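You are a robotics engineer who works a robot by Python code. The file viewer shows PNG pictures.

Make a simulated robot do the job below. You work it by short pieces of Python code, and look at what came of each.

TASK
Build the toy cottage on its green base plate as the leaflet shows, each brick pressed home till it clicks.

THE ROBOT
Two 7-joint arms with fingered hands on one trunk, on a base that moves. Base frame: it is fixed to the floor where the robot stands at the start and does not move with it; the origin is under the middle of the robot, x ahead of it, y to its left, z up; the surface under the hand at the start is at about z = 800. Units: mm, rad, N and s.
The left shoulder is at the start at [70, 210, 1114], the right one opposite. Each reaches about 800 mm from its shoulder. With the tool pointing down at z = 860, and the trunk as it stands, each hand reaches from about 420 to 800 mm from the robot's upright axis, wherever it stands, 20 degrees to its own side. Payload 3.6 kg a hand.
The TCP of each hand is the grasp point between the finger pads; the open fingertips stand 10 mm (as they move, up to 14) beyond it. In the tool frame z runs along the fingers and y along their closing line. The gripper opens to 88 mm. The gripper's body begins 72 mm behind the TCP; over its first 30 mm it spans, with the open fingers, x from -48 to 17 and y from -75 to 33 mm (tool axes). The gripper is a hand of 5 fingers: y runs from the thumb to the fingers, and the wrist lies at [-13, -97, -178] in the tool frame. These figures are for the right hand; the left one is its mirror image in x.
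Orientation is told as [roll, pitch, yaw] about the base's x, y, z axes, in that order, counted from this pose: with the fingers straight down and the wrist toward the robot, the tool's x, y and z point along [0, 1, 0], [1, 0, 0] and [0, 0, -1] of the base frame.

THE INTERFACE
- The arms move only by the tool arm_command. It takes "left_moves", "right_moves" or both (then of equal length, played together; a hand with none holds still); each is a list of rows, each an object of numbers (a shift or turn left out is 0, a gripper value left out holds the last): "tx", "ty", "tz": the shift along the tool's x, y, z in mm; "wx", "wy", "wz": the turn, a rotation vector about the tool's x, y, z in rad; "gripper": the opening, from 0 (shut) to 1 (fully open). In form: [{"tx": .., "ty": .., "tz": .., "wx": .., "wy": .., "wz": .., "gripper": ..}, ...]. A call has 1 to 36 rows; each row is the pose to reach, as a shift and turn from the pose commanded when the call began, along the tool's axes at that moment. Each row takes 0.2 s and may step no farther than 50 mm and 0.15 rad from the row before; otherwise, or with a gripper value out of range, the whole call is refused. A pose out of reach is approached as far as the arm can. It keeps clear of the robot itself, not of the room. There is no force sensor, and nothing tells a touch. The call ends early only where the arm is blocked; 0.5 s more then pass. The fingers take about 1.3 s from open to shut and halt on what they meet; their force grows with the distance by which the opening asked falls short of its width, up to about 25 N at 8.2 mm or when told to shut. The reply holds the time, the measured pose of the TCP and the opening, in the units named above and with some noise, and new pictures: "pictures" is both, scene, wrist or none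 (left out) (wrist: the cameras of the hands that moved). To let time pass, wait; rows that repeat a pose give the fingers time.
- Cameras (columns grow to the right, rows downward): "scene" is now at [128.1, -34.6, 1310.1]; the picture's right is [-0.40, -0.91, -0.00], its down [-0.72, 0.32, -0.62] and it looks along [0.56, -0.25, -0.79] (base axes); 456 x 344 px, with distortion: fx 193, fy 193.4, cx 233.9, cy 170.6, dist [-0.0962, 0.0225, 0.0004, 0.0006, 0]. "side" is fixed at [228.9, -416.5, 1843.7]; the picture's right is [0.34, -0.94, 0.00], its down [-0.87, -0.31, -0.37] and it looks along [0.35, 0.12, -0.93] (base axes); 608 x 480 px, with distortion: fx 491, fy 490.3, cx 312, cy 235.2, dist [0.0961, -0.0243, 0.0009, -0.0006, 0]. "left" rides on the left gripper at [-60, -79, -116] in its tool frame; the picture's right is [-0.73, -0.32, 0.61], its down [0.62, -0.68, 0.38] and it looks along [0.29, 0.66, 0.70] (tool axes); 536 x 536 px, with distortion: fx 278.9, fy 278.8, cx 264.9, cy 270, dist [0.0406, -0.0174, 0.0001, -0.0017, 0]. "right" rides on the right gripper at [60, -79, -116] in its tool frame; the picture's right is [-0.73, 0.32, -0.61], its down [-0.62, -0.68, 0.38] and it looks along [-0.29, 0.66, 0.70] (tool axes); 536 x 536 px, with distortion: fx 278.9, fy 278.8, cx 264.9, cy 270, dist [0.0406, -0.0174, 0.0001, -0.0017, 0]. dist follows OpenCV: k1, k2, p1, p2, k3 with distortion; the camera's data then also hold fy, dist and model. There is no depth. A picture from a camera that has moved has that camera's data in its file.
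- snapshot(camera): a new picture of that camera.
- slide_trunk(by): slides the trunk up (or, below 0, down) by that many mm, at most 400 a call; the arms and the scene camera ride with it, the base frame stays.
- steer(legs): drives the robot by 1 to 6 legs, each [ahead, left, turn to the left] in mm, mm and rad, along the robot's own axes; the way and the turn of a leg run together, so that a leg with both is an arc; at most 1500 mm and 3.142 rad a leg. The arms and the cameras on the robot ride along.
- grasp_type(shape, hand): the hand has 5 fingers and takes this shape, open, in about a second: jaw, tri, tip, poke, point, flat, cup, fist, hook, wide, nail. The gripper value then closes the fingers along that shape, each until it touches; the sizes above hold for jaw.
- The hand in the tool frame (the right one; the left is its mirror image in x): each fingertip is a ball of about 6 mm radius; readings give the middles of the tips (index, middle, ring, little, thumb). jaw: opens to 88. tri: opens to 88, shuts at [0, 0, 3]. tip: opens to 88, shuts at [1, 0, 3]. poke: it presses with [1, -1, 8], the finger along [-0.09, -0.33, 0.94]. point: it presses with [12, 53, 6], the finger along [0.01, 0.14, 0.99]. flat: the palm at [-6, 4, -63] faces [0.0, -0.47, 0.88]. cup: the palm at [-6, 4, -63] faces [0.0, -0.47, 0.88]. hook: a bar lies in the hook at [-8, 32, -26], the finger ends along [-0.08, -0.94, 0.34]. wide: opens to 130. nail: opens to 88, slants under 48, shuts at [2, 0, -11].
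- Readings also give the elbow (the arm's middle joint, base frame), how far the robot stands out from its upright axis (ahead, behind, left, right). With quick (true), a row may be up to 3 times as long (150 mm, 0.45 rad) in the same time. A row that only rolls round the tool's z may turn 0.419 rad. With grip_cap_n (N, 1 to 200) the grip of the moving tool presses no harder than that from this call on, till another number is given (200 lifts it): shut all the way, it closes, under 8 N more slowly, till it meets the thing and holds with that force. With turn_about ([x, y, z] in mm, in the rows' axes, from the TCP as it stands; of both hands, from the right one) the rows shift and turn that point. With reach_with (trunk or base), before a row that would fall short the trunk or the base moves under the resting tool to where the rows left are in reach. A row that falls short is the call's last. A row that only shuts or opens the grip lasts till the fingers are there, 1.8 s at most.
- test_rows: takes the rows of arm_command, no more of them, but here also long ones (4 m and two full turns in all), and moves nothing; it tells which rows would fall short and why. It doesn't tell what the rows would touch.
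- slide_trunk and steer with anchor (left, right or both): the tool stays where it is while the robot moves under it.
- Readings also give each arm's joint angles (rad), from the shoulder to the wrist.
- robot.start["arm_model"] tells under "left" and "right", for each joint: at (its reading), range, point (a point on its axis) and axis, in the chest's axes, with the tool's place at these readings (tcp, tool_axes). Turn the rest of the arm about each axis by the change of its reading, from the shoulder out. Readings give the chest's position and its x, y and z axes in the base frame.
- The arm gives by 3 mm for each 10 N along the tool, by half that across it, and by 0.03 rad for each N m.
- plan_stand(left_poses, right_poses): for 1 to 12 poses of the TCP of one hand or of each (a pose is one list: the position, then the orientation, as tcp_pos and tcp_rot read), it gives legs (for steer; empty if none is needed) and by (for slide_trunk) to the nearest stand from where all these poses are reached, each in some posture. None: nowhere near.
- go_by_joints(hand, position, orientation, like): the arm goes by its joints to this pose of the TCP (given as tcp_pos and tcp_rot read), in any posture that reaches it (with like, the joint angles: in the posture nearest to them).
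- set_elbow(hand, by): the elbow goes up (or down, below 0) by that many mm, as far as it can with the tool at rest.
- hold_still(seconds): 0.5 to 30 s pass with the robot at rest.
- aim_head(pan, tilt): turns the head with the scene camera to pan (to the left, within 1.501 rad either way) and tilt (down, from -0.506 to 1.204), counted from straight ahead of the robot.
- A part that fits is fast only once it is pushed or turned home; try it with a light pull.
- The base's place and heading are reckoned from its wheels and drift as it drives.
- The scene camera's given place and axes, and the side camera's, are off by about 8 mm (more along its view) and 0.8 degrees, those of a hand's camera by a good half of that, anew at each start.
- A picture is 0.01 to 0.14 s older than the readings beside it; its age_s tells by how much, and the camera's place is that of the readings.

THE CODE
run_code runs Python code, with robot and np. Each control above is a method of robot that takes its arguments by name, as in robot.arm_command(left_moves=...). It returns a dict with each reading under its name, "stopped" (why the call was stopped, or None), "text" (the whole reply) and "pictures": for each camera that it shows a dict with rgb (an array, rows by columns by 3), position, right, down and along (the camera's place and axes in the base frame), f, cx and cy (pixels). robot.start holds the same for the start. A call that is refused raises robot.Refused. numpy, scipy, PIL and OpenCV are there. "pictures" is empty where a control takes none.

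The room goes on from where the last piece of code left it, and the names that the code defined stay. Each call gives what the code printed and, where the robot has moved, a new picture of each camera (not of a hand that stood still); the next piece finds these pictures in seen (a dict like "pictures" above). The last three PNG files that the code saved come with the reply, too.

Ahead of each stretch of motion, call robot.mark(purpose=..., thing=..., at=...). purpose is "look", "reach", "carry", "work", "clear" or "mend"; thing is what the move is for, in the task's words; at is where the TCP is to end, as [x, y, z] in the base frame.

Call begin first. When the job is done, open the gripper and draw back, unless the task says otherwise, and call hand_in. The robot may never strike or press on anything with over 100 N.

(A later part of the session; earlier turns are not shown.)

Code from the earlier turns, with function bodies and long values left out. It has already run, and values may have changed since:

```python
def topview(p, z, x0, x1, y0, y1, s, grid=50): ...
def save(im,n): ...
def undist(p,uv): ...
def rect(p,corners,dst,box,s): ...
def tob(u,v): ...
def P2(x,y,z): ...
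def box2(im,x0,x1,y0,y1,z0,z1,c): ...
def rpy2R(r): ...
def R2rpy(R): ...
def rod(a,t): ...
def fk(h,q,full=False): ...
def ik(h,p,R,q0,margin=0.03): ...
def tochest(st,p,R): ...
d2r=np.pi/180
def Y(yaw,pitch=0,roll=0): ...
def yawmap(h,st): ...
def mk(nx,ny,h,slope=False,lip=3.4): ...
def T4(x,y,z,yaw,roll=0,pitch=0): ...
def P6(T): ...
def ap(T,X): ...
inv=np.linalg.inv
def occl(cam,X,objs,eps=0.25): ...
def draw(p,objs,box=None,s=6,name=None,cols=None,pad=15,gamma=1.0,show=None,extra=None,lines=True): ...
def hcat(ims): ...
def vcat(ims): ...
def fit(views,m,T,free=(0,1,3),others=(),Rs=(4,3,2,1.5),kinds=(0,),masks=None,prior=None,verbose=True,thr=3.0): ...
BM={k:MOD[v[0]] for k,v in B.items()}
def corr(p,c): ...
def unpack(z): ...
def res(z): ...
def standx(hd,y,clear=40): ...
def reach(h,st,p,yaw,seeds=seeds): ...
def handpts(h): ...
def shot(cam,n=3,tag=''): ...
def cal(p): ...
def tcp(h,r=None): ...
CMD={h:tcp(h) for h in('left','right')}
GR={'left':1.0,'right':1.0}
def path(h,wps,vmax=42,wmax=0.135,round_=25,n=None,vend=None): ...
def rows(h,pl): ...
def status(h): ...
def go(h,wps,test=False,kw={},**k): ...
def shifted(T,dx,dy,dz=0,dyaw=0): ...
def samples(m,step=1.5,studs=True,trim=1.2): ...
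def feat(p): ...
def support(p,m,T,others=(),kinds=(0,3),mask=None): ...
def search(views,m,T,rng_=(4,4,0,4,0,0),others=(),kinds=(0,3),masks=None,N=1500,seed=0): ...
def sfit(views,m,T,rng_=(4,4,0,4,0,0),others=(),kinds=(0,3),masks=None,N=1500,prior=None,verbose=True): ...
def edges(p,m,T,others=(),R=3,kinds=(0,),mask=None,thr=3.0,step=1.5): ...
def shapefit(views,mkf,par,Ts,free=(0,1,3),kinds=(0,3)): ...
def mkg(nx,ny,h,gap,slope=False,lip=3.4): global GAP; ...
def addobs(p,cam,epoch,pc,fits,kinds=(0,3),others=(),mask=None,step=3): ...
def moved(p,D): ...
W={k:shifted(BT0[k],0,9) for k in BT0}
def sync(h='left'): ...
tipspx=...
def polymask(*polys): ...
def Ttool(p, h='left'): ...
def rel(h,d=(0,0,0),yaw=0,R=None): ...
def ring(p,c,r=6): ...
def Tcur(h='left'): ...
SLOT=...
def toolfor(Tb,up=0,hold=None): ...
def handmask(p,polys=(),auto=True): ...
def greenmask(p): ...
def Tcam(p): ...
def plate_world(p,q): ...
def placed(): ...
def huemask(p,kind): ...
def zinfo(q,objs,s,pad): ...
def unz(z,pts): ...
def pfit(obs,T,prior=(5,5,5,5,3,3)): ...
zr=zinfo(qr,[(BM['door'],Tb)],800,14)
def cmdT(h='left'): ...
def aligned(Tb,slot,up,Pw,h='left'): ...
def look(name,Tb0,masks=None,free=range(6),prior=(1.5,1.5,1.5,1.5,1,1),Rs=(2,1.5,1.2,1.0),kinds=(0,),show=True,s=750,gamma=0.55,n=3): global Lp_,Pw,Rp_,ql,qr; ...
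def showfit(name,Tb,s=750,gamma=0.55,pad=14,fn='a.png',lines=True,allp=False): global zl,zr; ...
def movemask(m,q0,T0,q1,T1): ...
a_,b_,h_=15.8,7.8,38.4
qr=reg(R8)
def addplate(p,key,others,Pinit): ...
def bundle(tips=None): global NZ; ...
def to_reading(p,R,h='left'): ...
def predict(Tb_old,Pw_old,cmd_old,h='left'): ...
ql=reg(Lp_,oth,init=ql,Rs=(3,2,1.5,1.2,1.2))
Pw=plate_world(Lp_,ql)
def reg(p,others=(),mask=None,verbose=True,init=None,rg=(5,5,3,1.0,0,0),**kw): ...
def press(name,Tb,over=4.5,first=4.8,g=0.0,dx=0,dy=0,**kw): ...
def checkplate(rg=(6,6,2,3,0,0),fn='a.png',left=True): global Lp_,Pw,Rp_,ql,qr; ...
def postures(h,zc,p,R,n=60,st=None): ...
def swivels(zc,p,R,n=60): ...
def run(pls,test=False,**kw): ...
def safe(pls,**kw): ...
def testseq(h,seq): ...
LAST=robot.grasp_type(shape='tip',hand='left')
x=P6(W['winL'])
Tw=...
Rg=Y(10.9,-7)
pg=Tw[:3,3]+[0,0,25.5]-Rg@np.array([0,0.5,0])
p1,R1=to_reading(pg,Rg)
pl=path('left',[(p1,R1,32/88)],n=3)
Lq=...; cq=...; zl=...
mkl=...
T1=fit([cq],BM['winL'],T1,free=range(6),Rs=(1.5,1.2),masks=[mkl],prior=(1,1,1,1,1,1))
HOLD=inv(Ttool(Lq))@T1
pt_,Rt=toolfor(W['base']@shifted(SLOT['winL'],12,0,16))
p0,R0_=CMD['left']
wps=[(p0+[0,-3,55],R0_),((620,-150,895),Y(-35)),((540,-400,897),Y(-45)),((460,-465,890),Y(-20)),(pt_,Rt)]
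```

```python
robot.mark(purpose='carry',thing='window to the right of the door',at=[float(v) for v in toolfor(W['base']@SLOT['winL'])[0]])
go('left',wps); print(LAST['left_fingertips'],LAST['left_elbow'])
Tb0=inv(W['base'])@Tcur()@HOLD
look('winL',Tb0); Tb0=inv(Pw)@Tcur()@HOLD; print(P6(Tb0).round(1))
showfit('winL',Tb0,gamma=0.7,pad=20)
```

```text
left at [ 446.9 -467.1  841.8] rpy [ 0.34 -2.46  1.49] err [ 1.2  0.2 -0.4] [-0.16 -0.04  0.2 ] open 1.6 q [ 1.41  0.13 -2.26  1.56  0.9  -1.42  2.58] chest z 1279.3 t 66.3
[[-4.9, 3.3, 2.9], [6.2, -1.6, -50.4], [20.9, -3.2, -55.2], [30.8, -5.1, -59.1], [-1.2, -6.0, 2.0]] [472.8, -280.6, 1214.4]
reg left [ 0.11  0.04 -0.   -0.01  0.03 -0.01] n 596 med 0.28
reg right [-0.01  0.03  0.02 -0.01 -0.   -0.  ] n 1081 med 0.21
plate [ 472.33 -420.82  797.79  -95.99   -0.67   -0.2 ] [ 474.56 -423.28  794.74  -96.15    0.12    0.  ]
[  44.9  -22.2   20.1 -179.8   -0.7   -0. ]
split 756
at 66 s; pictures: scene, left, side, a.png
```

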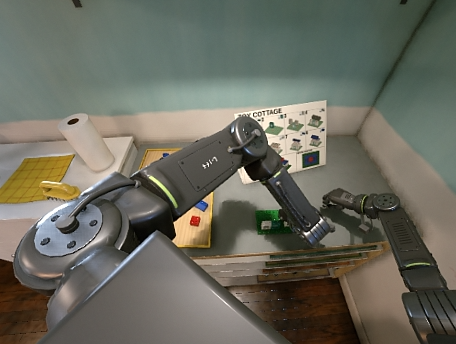

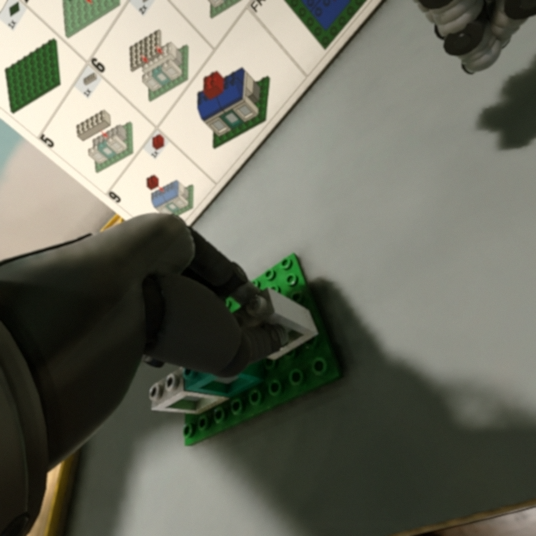

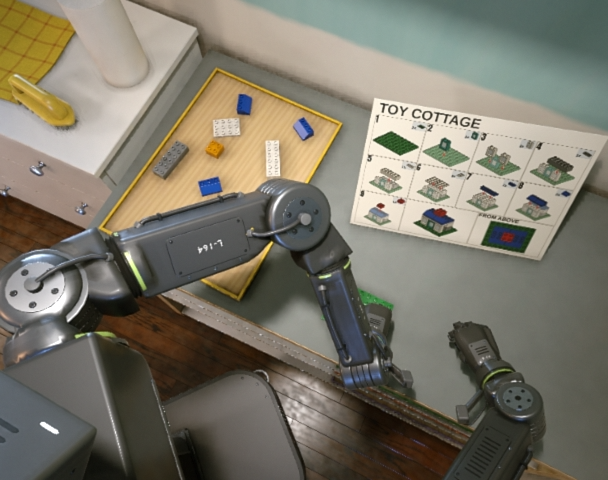

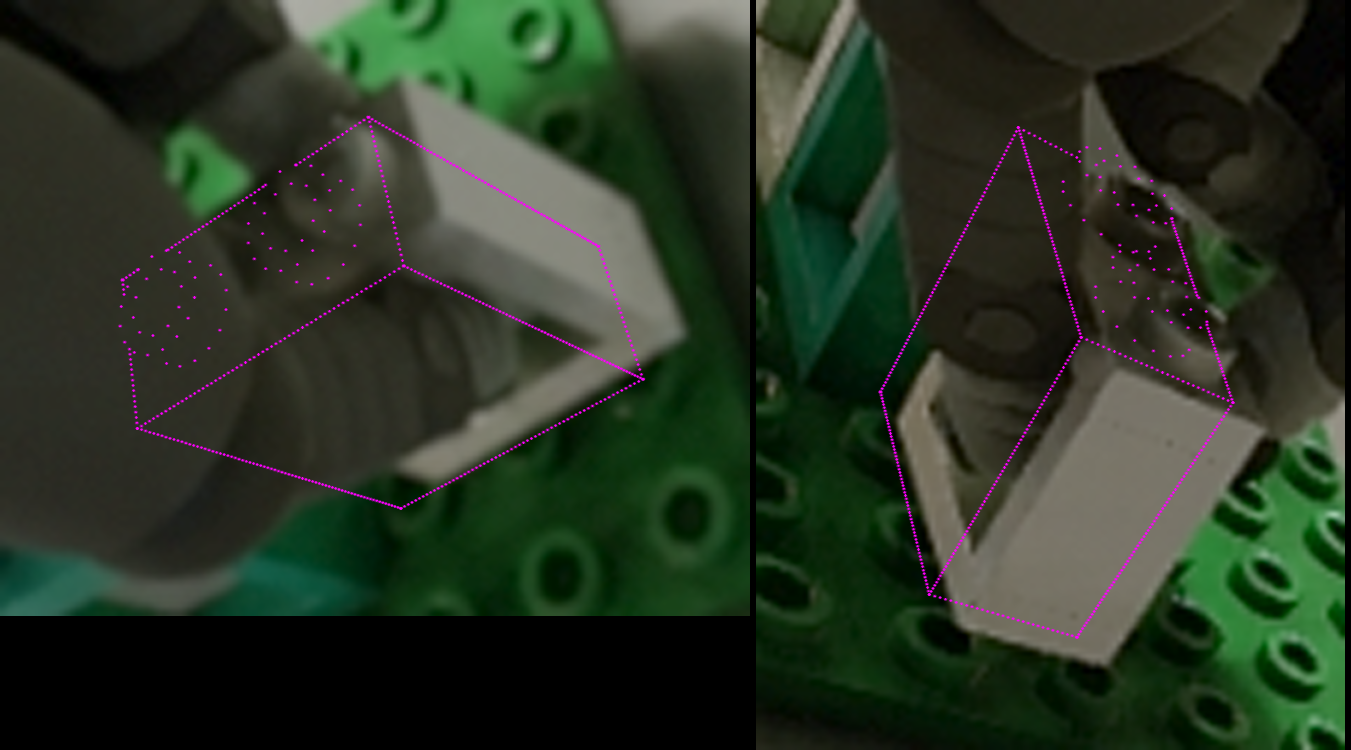

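```python
T1=pfit([(ql,[(-a_,-b_,h_),(-a_,b_,h_),(-a_,b_,0),(-a_,-b_,0),(a_,b_,0)],unz(zl,[(400,78),(440,218),(688,335),(637,205),(432,485)])),
         (qr,[(-a_,b_,h_),(-a_,-b_,h_),(-a_,b_,0),(-a_,-b_,0),(a_,b_,0)],unz(zr,[(364,365),(507,430),(202,622),(351,665),(141,420)]))],Tb0,prior=(8,8,8,15,15,15))
mkl=polymask(unz(zl,[(0,0),(280,0),(385,95),(330,120),(230,230),(250,320),(440,275),(520,340),(510,400),(400,470),(240,570),(0,570)]))
mkr=polymask(unz(zr,[(100,0),(335,0),(325,330),(300,420),(215,470),(185,380),(150,330)],),unz(zr,[(340,60),(600,0),(600,430),(500,420),(470,330),(440,220)]))
ql=reg(Lp_,[(BM['winL'],T1)]); qr=reg(Rp_,[(BM['winL'],T1)]); Pw=plate_world(Lp_,ql); print(P6(Pw).round(2))
Tb=fit([ql,qr],BM['winL'],T1,free=range(6),others=placed(),Rs=(1.5,1.2,1.0),masks=[mkl,mkr],prior=(1,1,1,1,1,1))
showfit('winL',Tb,gamma=0.7,pad=20)
print('tips in window frame',ap(inv(Tb)@inv(Pw)@Tcur(),LAST['left_fingertips']).round(1))
HOLD=inv(Tcur())@Pw@Tb; print('hand rpy for upright',R2rpy(toolfor(Pw@SLOT['winL'])[1])/d2r)
draw(ql,placed()+[(BM['winL'],Tb)],s=1000,name='b.png',gamma=0.6,pad=8);
```

```text
pfit [  51.08  -21.73   22.06 -178.6    -0.71    0.82] [-0.3 -1.9  0.1 -0.3 -0.8  0.4 -0.9 -0.2  0.7 -0.9 -1.6  0.1  0.1 -0.3 -0.6  0.8 -0.6  0.2 -0.2 -0.1]
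reg left [ 0.1   0.03  0.01 -0.01  0.03 -0.01] n 600 med 0.28
reg right [-0.01  0.02  0.02 -0.01 -0.   -0.  ] n 1079 med 0.21
[ 472.33 -420.82  797.79  -95.99   -0.67   -0.21]
fit [  51.1   -21.63   22.07 -178.09   -0.69    0.72] n [98, 106] med 0.13
split 756
tips in window frame [[-2.5 -4.9 18.7]
 [ 6.7  3.3 71.9]
 [21.   6.5 77. ]
 [30.6  9.6 81. ]
 [ 0.2  4.8 19.2]]
hand rpy for upright [ 1.10123167 -1.84958685 -0.46070969]
at 66 s; pictures: a.png, b.png
```

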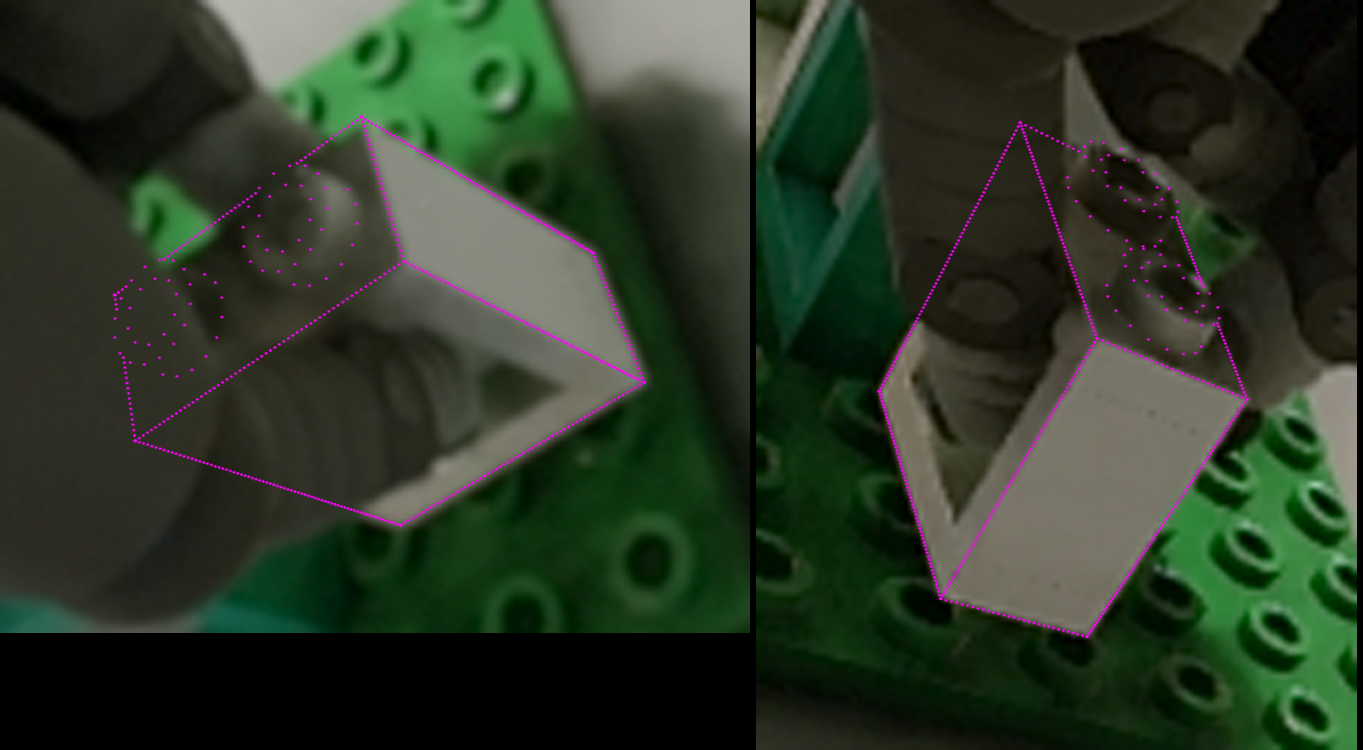

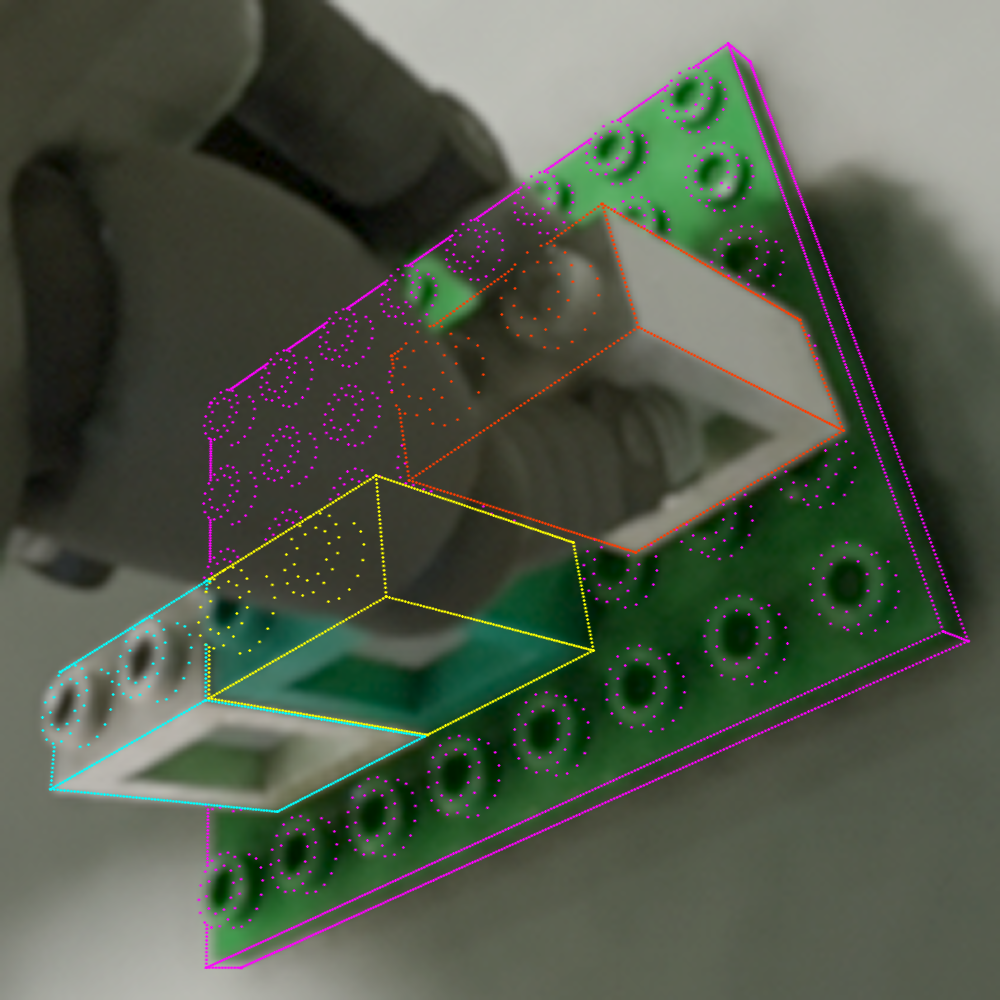

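```python
def step(name,Tb,slot,up,n=2,masks=None,rg=(2,2,2,2.5,2,2),via=None,g=0.0,show=True,kinds=(0,),**kw):
    """move the held brick to slot+up, then measure it again"""
    global HOLD
    p1,R1=aligned(Tb,slot,up,Pw); q0=qr; T0=Tb
    wps=[(p1,R1,g)] if via is None else [(*aligned(Tb,slot,via,Pw),g),(p1,R1,g)]
    if not safe({'left':path('left',wps,n=n,round_=0)},**kw): return Tb
    return measure(name,shifted(slot,0,0,up),masks,rg,q0,T0,show,kinds)
def measure(name,Tb0,masks=None,rg=(2,2,2,2.5,2,2),q0=None,T0=None,show=True,kinds=(0,)):
    global HOLD,mkr
    look(name,Tb0)
    x=P6(Pw); xr=P6(plate_world(Rp_,qr)); W['base']=T4((x[0]+xr[0])/2,(x[1]+xr[1])/2,796.3,xr[3])
    if masks is not None and masks[1] is not None and q0 is not None:
        masks[1]=movemask(masks[1],q0,T0,qr,Tb0)
    Tb=sfit([ql,qr],BM[name],Tb0,rg,others=placed(),kinds=kinds,masks=masks,prior=(1,1,1,1,1,1),N=3000)
    print('by rigid hold',P6(inv(Pw)@Tcur()@HOLD).round(1),'tips',np.array(LAST['left_fingertips'])[[0,1,4]].tolist())
    HOLD=inv(Tcur())@Pw@Tb
    if show: showfit(name,Tb,gamma=0.6,pad=18)
    return Tb
MS=[mkl,mkr]
Tb=step('winL',Tb,shifted(SLOT['winL'],1.0,0),6.2,n=3,masks=MS,rg=(3,3,3,4,3,3))
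```

```text
3 rows: every row is in reach
left fingertips at the last pose, as now bent (base frame): [[450.0, -454.0, 828.0], [443.0, -443.0, 881.0], [441.0, -429.0, 887.0], [440.0, -420.0, 891.0], [441.0, -451.0, 829.0]]
left at [ 446.  -450.6  830.5] rpy [ 1.66 -2.12 -0.57] err [ 0.5 -1.2 -2.2] [ 0.39 -0.31  0.11] open 1.4 q [ 1.41  0.16 -2.31  1.61  0.88 -1.4   2.58] chest z 1279.0 t 67.4
reg left [ 0.03  0.02 -0.02 -0.01  0.01  0.  ] n 626 med 0.31
reg right [ 0.08  0.02  0.03 -0.01  0.02  0.  ] n 1226 med 0.2
plate [ 472.52 -420.42  797.11  -96.81   -0.59   -0.71] [ 474.39 -421.93  794.73  -96.71    0.14   -0.03]
fit [ 33.34 -23.71  13.   169.93   0.63  -1.58] n [97, 90] med 0.17
by rigid hold [  35.1  -24.    11.2 -179.3   -0.1   -1.1] tips [[-5.0, 2.2, 3.2], [6.2, -1.6, -50.4], [0.6, -5.6, 1.0]]
split 756
at 68 s; pictures: scene, left, side, a.png
```

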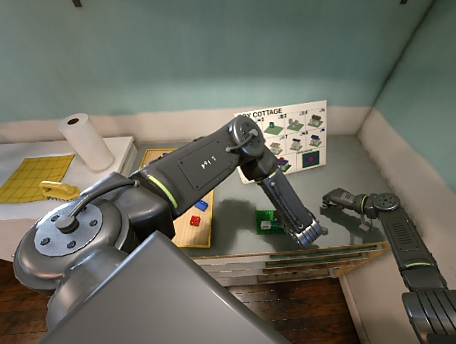

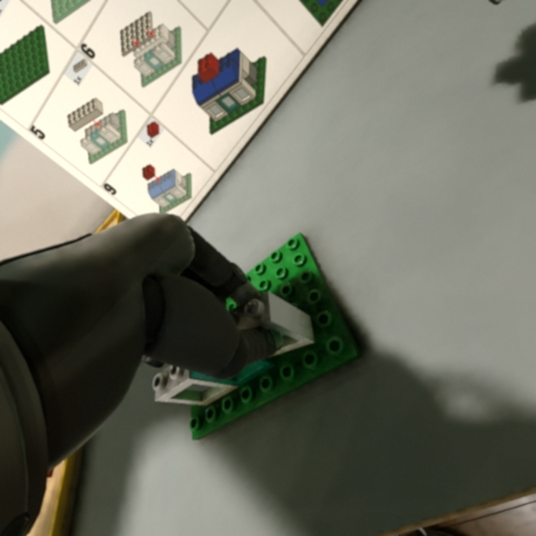

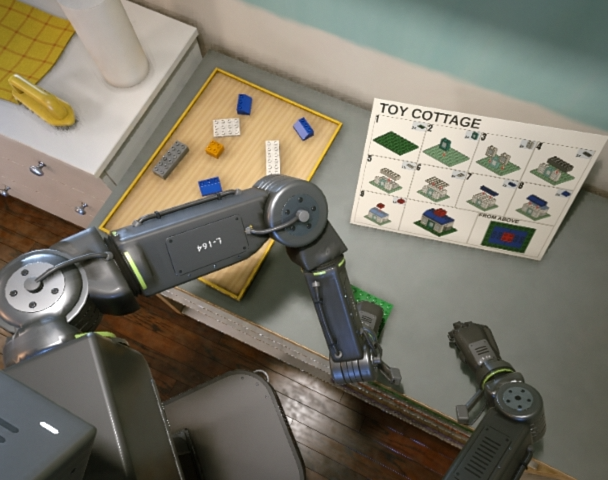

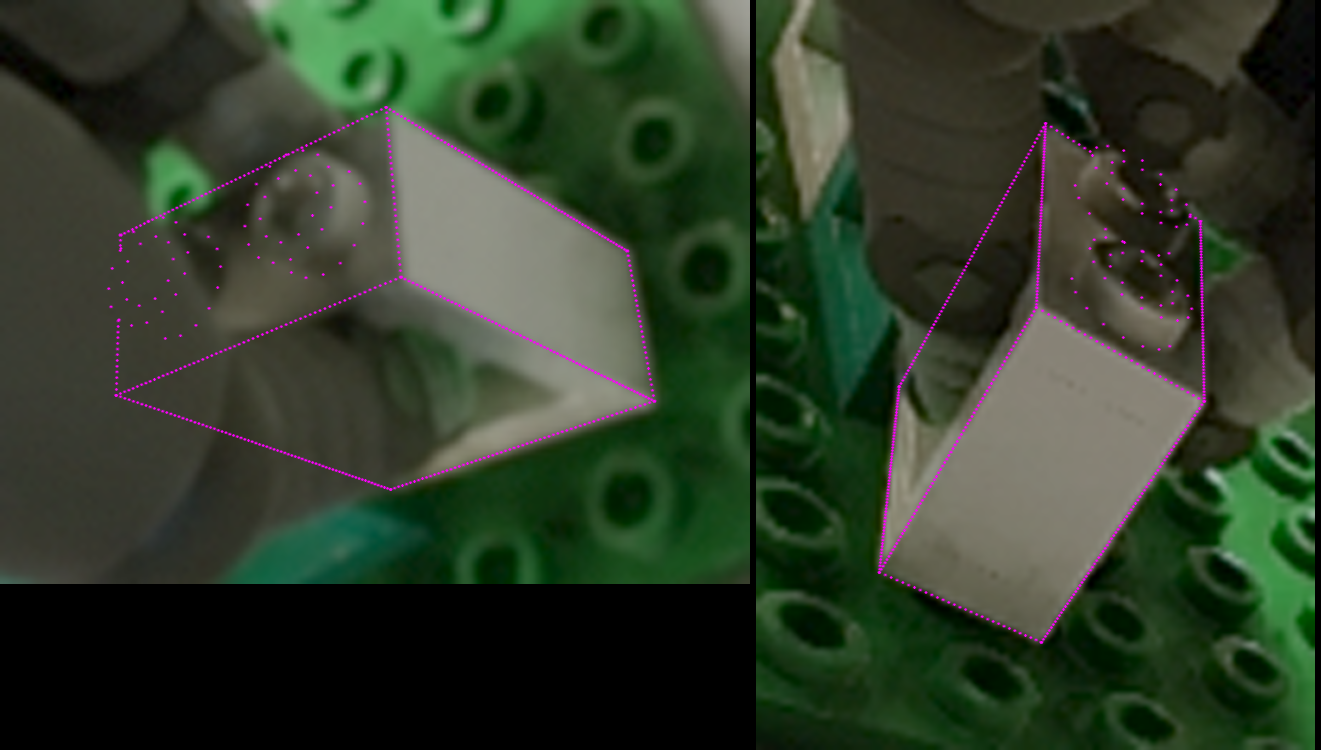

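```python
Tb=step('winL',Tb,shifted(SLOT['winL'],0.6,0),5.6,n=2,masks=MS,rg=(2.5,2.5,2.5,8,3,3))
```

```text
2 rows: every row is in reach
left fingertips at the last pose, as now bent (base frame): [[449.0, -450.0, 827.0], [442.0, -441.0, 880.0], [437.0, -428.0, 885.0], [434.0, -418.0, 889.0], [441.0, -448.0, 829.0]]
left at [ 445.5 -449.6  830.1] rpy [-0.23 -2.41  9.57] err [ 0.6 -1.6 -1.6] [ 0.16 -0.51  0.11] open 1.5 q [ 1.4   0.11 -2.32  1.55  0.98 -1.42  2.72] chest z 1280.0 t 68.5
reg left [ 0.12  0.04  0.03 -0.01  0.04 -0.01] n 526 med 0.31
reg right [ 0.02  0.    0.01 -0.    0.   -0.  ] n 1191 med 0.21
plate [ 471.62 -419.07  797.01  -96.91   -0.59   -0.36] [ 474.24 -421.01  794.53  -96.98    0.17    0.01]
fit [  36.67  -22.54   12.24 -167.66   -1.04    3.46] n [100, 112] med 0.12
by rigid hold [  34.3  -22.9   12.9 -179.9   -0.3    0.6] tips [[-4.4, 3.4, 3.2], [6.2, -1.6, -50.4], [-3.7, -6.5, 2.5]]
split 756
at 69 s; pictures: scene, left, side, a.png
```

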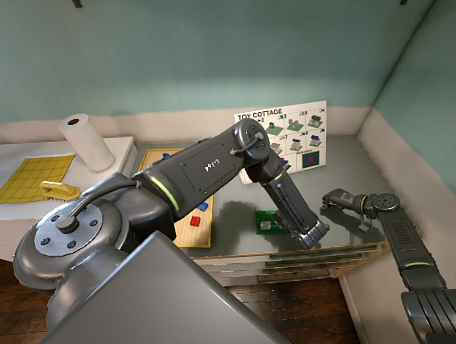

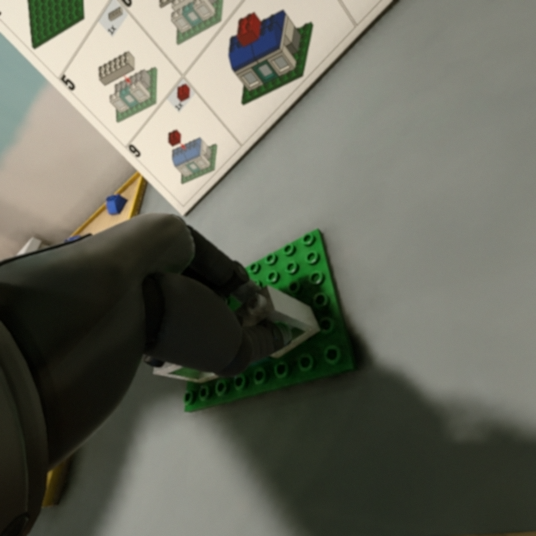

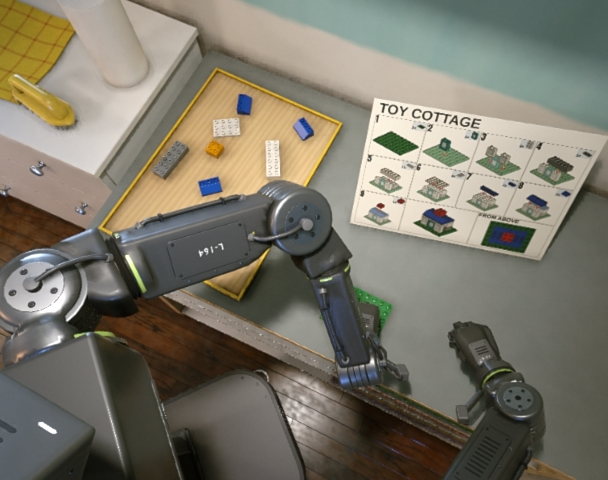

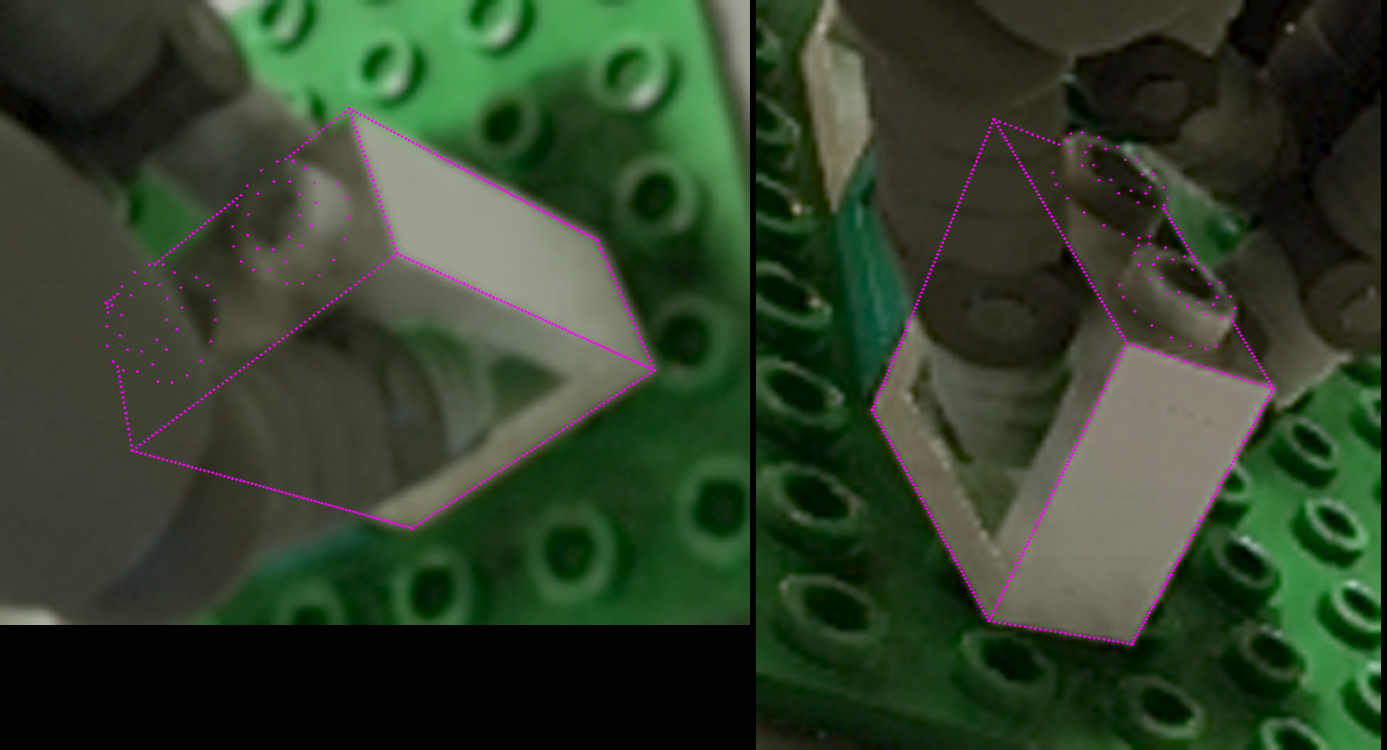

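```python
Tb=step('winL',Tb,shifted(SLOT['winL'],2.0,0),6.0,n=3,masks=MS,rg=(3,3,2.5,10,4,4),grip_cap_n=5)
```

```text
3 rows: every row is in reach
left fingertips at the last pose, as now bent (base frame): [[449.0, -451.0, 827.0], [444.0, -442.0, 881.0], [442.0, -428.0, 887.0], [442.0, -418.0, 891.0], [439.0, -450.0, 828.0]]
left at [ 445.1 -445.7  830.5] rpy [ 3.15 -1.6  -2.69] err [ 0.1  0.9 -1.6] [ 0.05 -0.48  0.34] open 1.6 q [ 1.44  0.13 -2.36  1.61  0.91 -1.35  2.57] chest z 1280.0 t 69.6
reg left [ 0.1  -0.02  0.04  0.01  0.03 -0.01] n 628 med 0.32
reg right [ 0.03  0.01  0.   -0.    0.01 -0.  ] n 1183 med 0.21
plate [ 473.42 -417.41  797.43  -97.44   -0.55   -0.69] [ 474.44 -419.93  794.61  -97.2     0.11   -0.03]
fit [  32.78  -24.98   12.46 -176.51   -1.35   -1.69] n [102, 111] med 0.12
by rigid hold [  33.7  -25.7   11.9 -179.2    0.1   -0.3] tips [[-1.9, 3.4, 3.2], [7.8, -1.6, -48.7], [-2.5, -8.1, 1.6]]
split 756
at 70 s; pictures: scene, left, side, a.png
```

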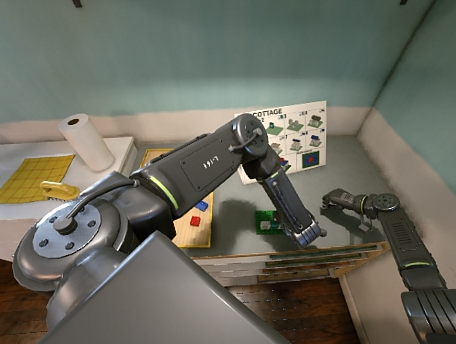

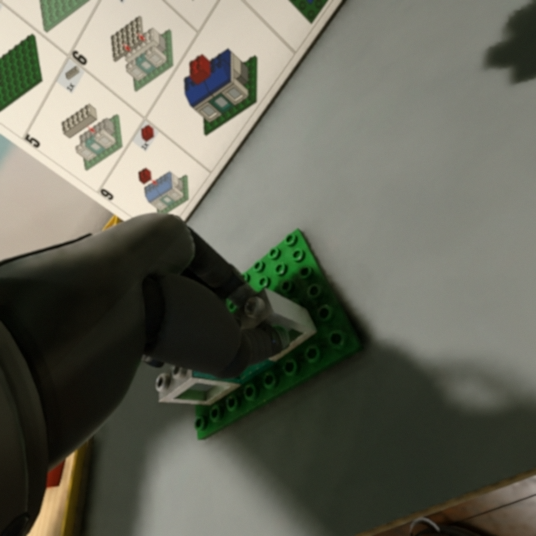

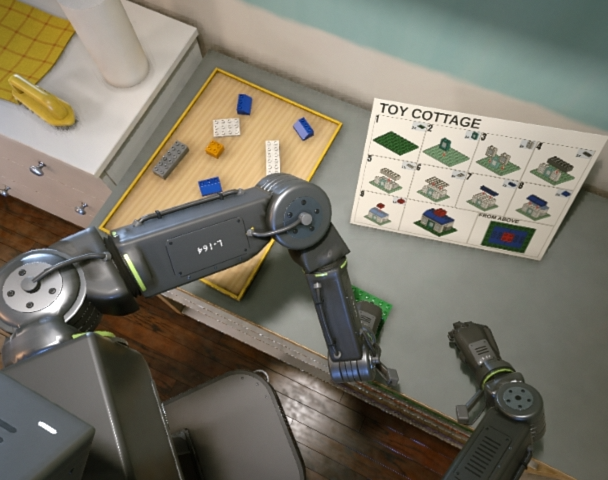

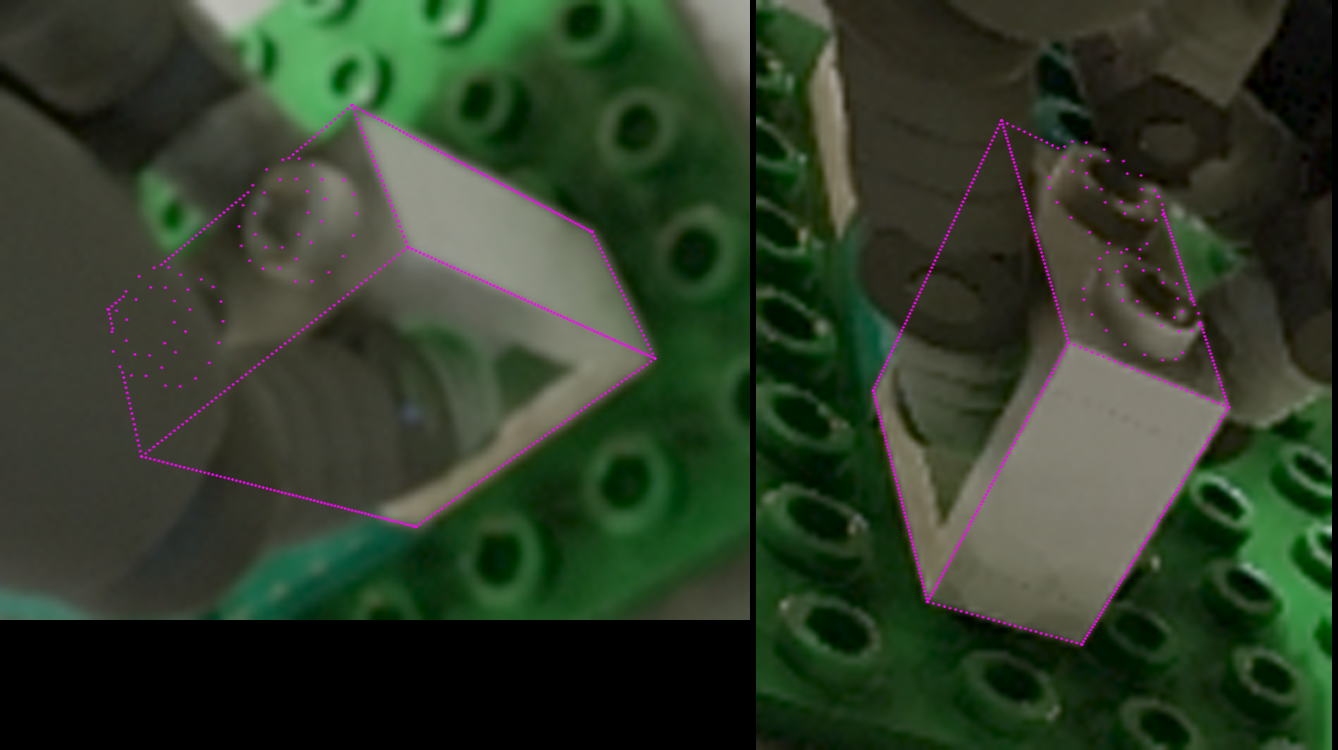

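```python
def seat(name,Tb,ups=(5.0,4.4,3,2,2),dx=0,dy=0,g=0.0,**kw):
    pl=[(*aligned(Tb,shifted(SLOT[name],dx,dy),up,Pw),g) for up in ups]
    return safe({'left':pl},**kw)
q0,T0=qr,Tb
seat('winL',Tb,dx=0.2)
Tb=measure('winL',shifted(SLOT['winL'],0,0,3),MS,(2,2,2.5,5,3,3),q0,T0)
```

```text
5 rows: every row is in reach
left fingertips at the last pose, as now bent (base frame): [[451.0, -448.0, 824.0], [447.0, -440.0, 876.0], [446.0, -426.0, 882.0], [446.0, -416.0, 886.0], [440.0, -446.0, 825.0]]
left at [ 449.5 -445.4  828. ] rpy [ 1.55 -0.11 -6.36] err [2.9 0.3 0. ] [ 0.13 -0.34  0.13] open 2.8 q [ 1.44  0.18 -2.35  1.66  0.84 -1.31  2.54] chest z 1275.0 t 70.8
reg left [ 0.08 -0.01  0.03  0.01  0.03 -0.01] n 638 med 0.31
reg right [ 0.05  0.01  0.03 -0.    0.01  0.  ] n 1207 med 0.2
plate [ 473.18 -416.85  797.7   -97.55   -0.6    -0.76] [ 474.78 -418.91  794.51  -97.39    0.17    0.01]
fit [  32.73  -23.02   10.87 -179.88    2.17   -0.72] n [101, 116] med 0.14
by rigid hold [ 33.  -20.8   9.7 179.9   0.1  -0.2] tips [[-2.2, 4.4, 3.1], [7.5, -1.2, -48.4], [-2.3, -7.4, 2.3]]
split 756
at 71 s; pictures: scene, left, side, a.png
```

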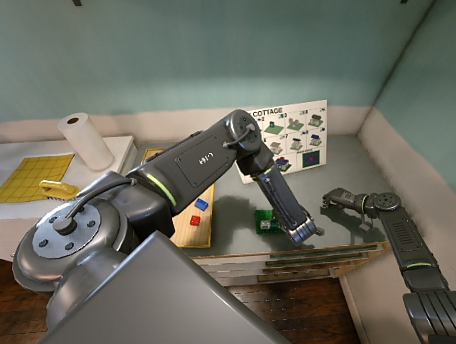

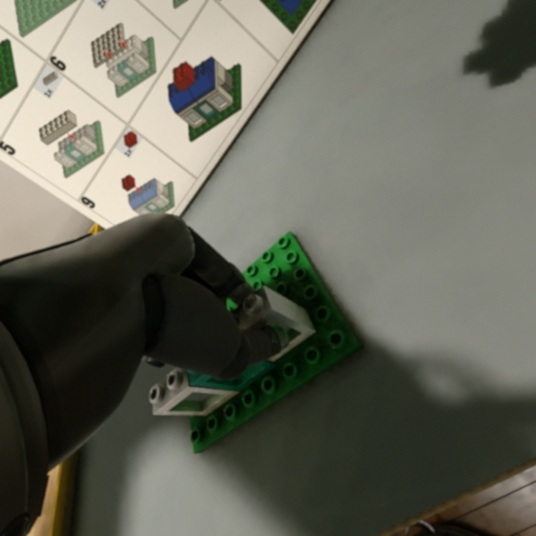

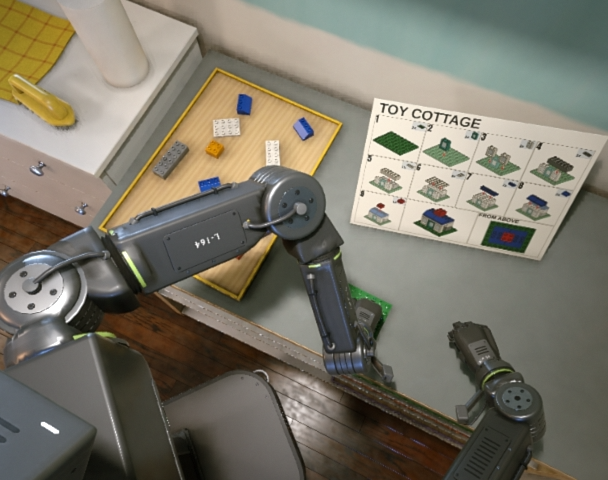

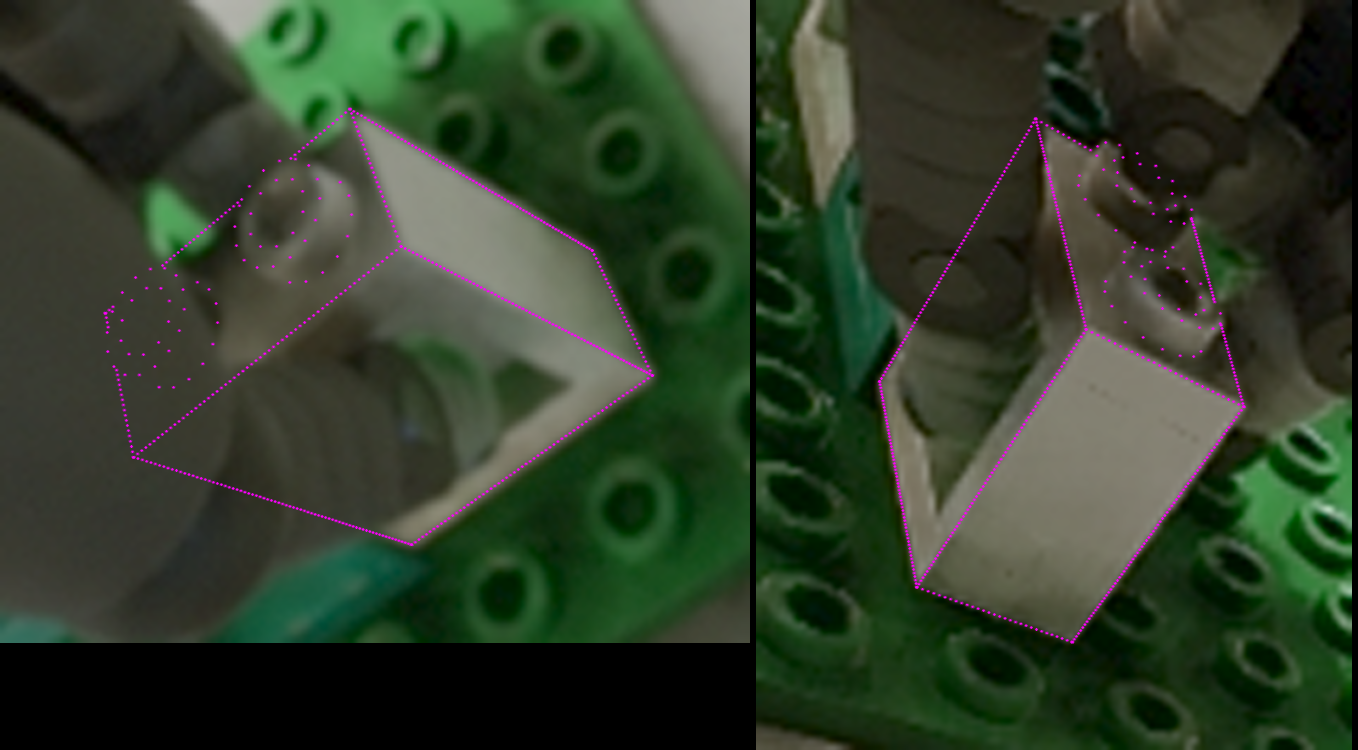

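```python
def nudge(ds,g=0.0,**kw):
    p0,R0_=CMD['left']
    return safe({'left':[(p0+Pw[:3,:3]@np.array(d[:3],float),rod([0,0,1],(d[3] if len(d)>3 else 0)*d2r)@R0_,g) for d in ds]},**kw)
q0,T0=qr,Tb
nudge([(-0.4,-1.3,0.3),(-0.7,-2.6,0),(-0.7,-2.6,-1.2)])
Tb=measure('winL',shifted(SLOT['winL'],0,0,3),MS,(2,2,2.5,4,3,3),q0,T0)
```

```text
3 rows: every row is in reach
left fingertips at the last pose, as now bent (base frame): [[449.0, -447.0, 822.0], [444.0, -439.0, 874.0], [444.0, -425.0, 880.0], [444.0, -415.0, 884.0], [439.0, -446.0, 823.0]]
left at [ 446.9 -446.4  827.3] rpy [ 1.49 -0.11 -6.36] err [ 2.8 -1.8  0.5] [ 0.07 -0.33  0.13] open 2.9 q [ 1.44  0.18 -2.35  1.66  0.84 -1.32  2.55] chest z 1274.9 t 71.7
reg left [ 0.12 -0.03  0.03  0.01  0.04 -0.01] n 654 med 0.32
reg right [ 0.01  0.01  0.   -0.    0.   -0.  ] n 1225 med 0.2
plate [ 472.45 -416.39  797.77  -97.43   -0.57   -0.66] [ 474.65 -419.14  794.72  -97.31    0.11   -0.04]
fit [ 32.27 -24.2    9.87 180.37  -0.81  -1.03] n [100, 108] med 0.13
by rigid hold [  34.4  -24.7   10.1 -180.     2.2   -0.6] tips [[-2.2, 4.4, 3.1], [7.5, -1.2, -48.4], [-2.3, -6.3, 1.5]]
split 756
at 72 s; pictures: scene, side, a.png
```

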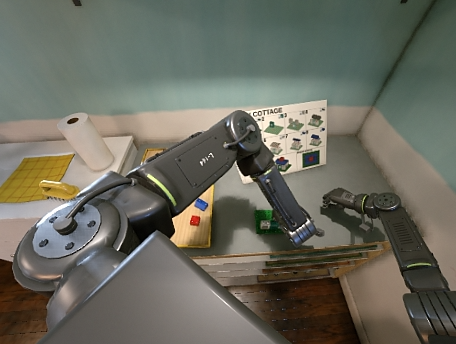

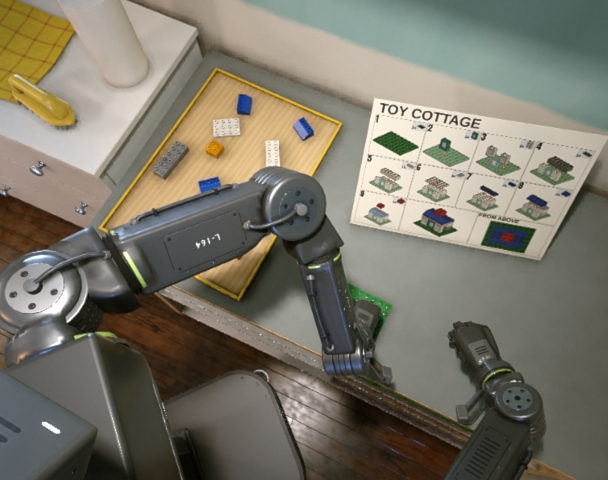

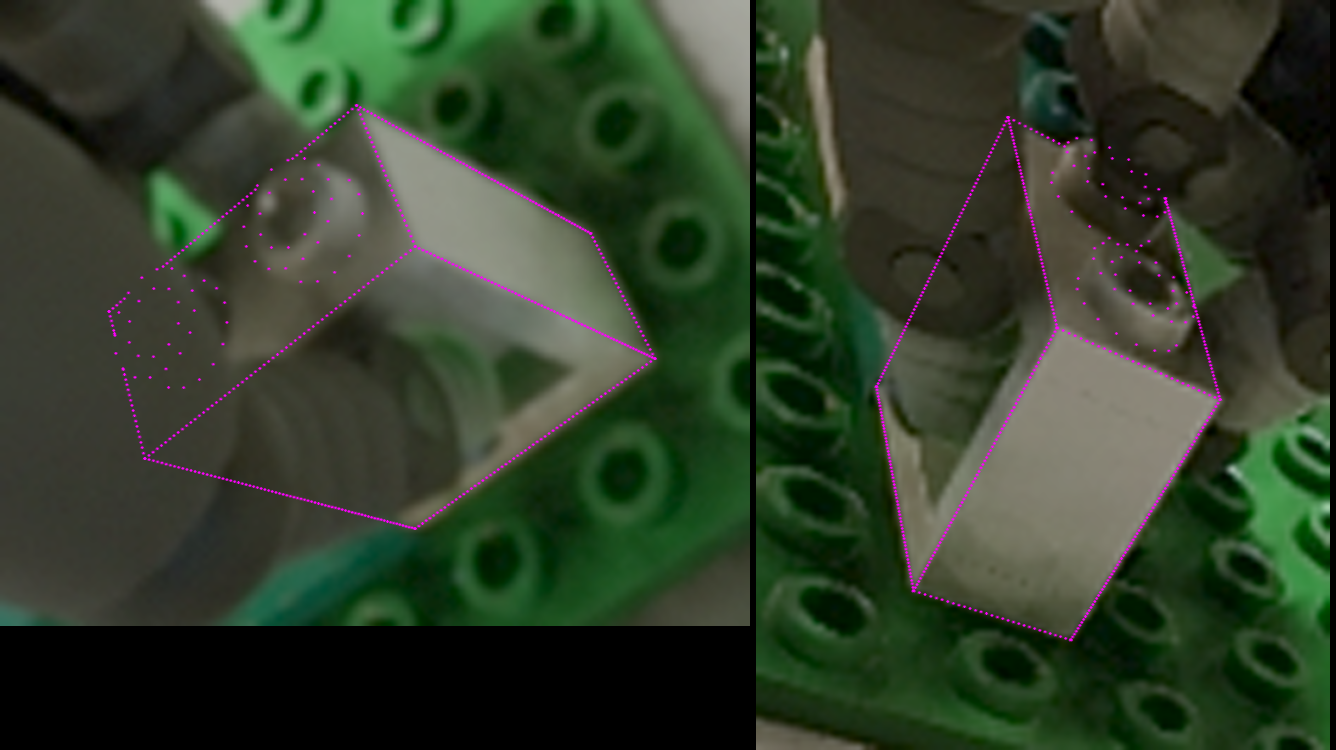

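```python
robot.mark(purpose='work',thing='press the right window home',at=[447,-446,822])
q0,T0=qr,Tb
nudge([(0,0.1,-3),(0,0.2,-6),(0,0.2,-8.5),(0,0.2,-8.5)])
Tb=measure('winL',shifted(SLOT['winL'],0,0,1.5),MS,(1.2,1.2,2.5,3,2.5,2.5),q0,T0)
```

```text
4 rows: every row is in reach
left fingertips at the last pose, as now bent (base frame): [[450.0, -447.0, 814.0], [444.0, -439.0, 865.0], [444.0, -425.0, 871.0], [444.0, -415.0, 876.0], [439.0, -446.0, 815.0]]
left at [ 446.8 -443.1  823.3] rpy [ 1.43 -0.29 -6.3 ] err [2.6 1.6 5. ] [-0.01 -0.5   0.18] open 1.2 q [ 1.42  0.18 -2.35  1.65  0.83 -1.32  2.55] chest z 1275.1 t 72.6
reg left [ 0.07 -0.04  0.03  0.02  0.02 -0.01] n 642 med 0.3
reg right [ 0.02  0.03  0.06 -0.01  0.01 -0.  ] n 1182 med 0.19
plate [ 473.73 -419.42  797.9   -97.69   -0.6    -0.96] [ 475.09 -419.12  797.1   -97.36    0.12   -0.13]
fit [  32.29  -24.32    7.13 -179.4    -0.68   -1.03] n [96, 102] med 0.16
by rigid hold [  26.3  -26.2    5.6 -179.3   -1.    -1.3] tips [[-1.7, 3.1, 2.6], [7.1, -1.0, -49.9], [-0.8, -7.5, 2.5]]
split 756
at 73 s; pictures: scene, left, side, a.png
```

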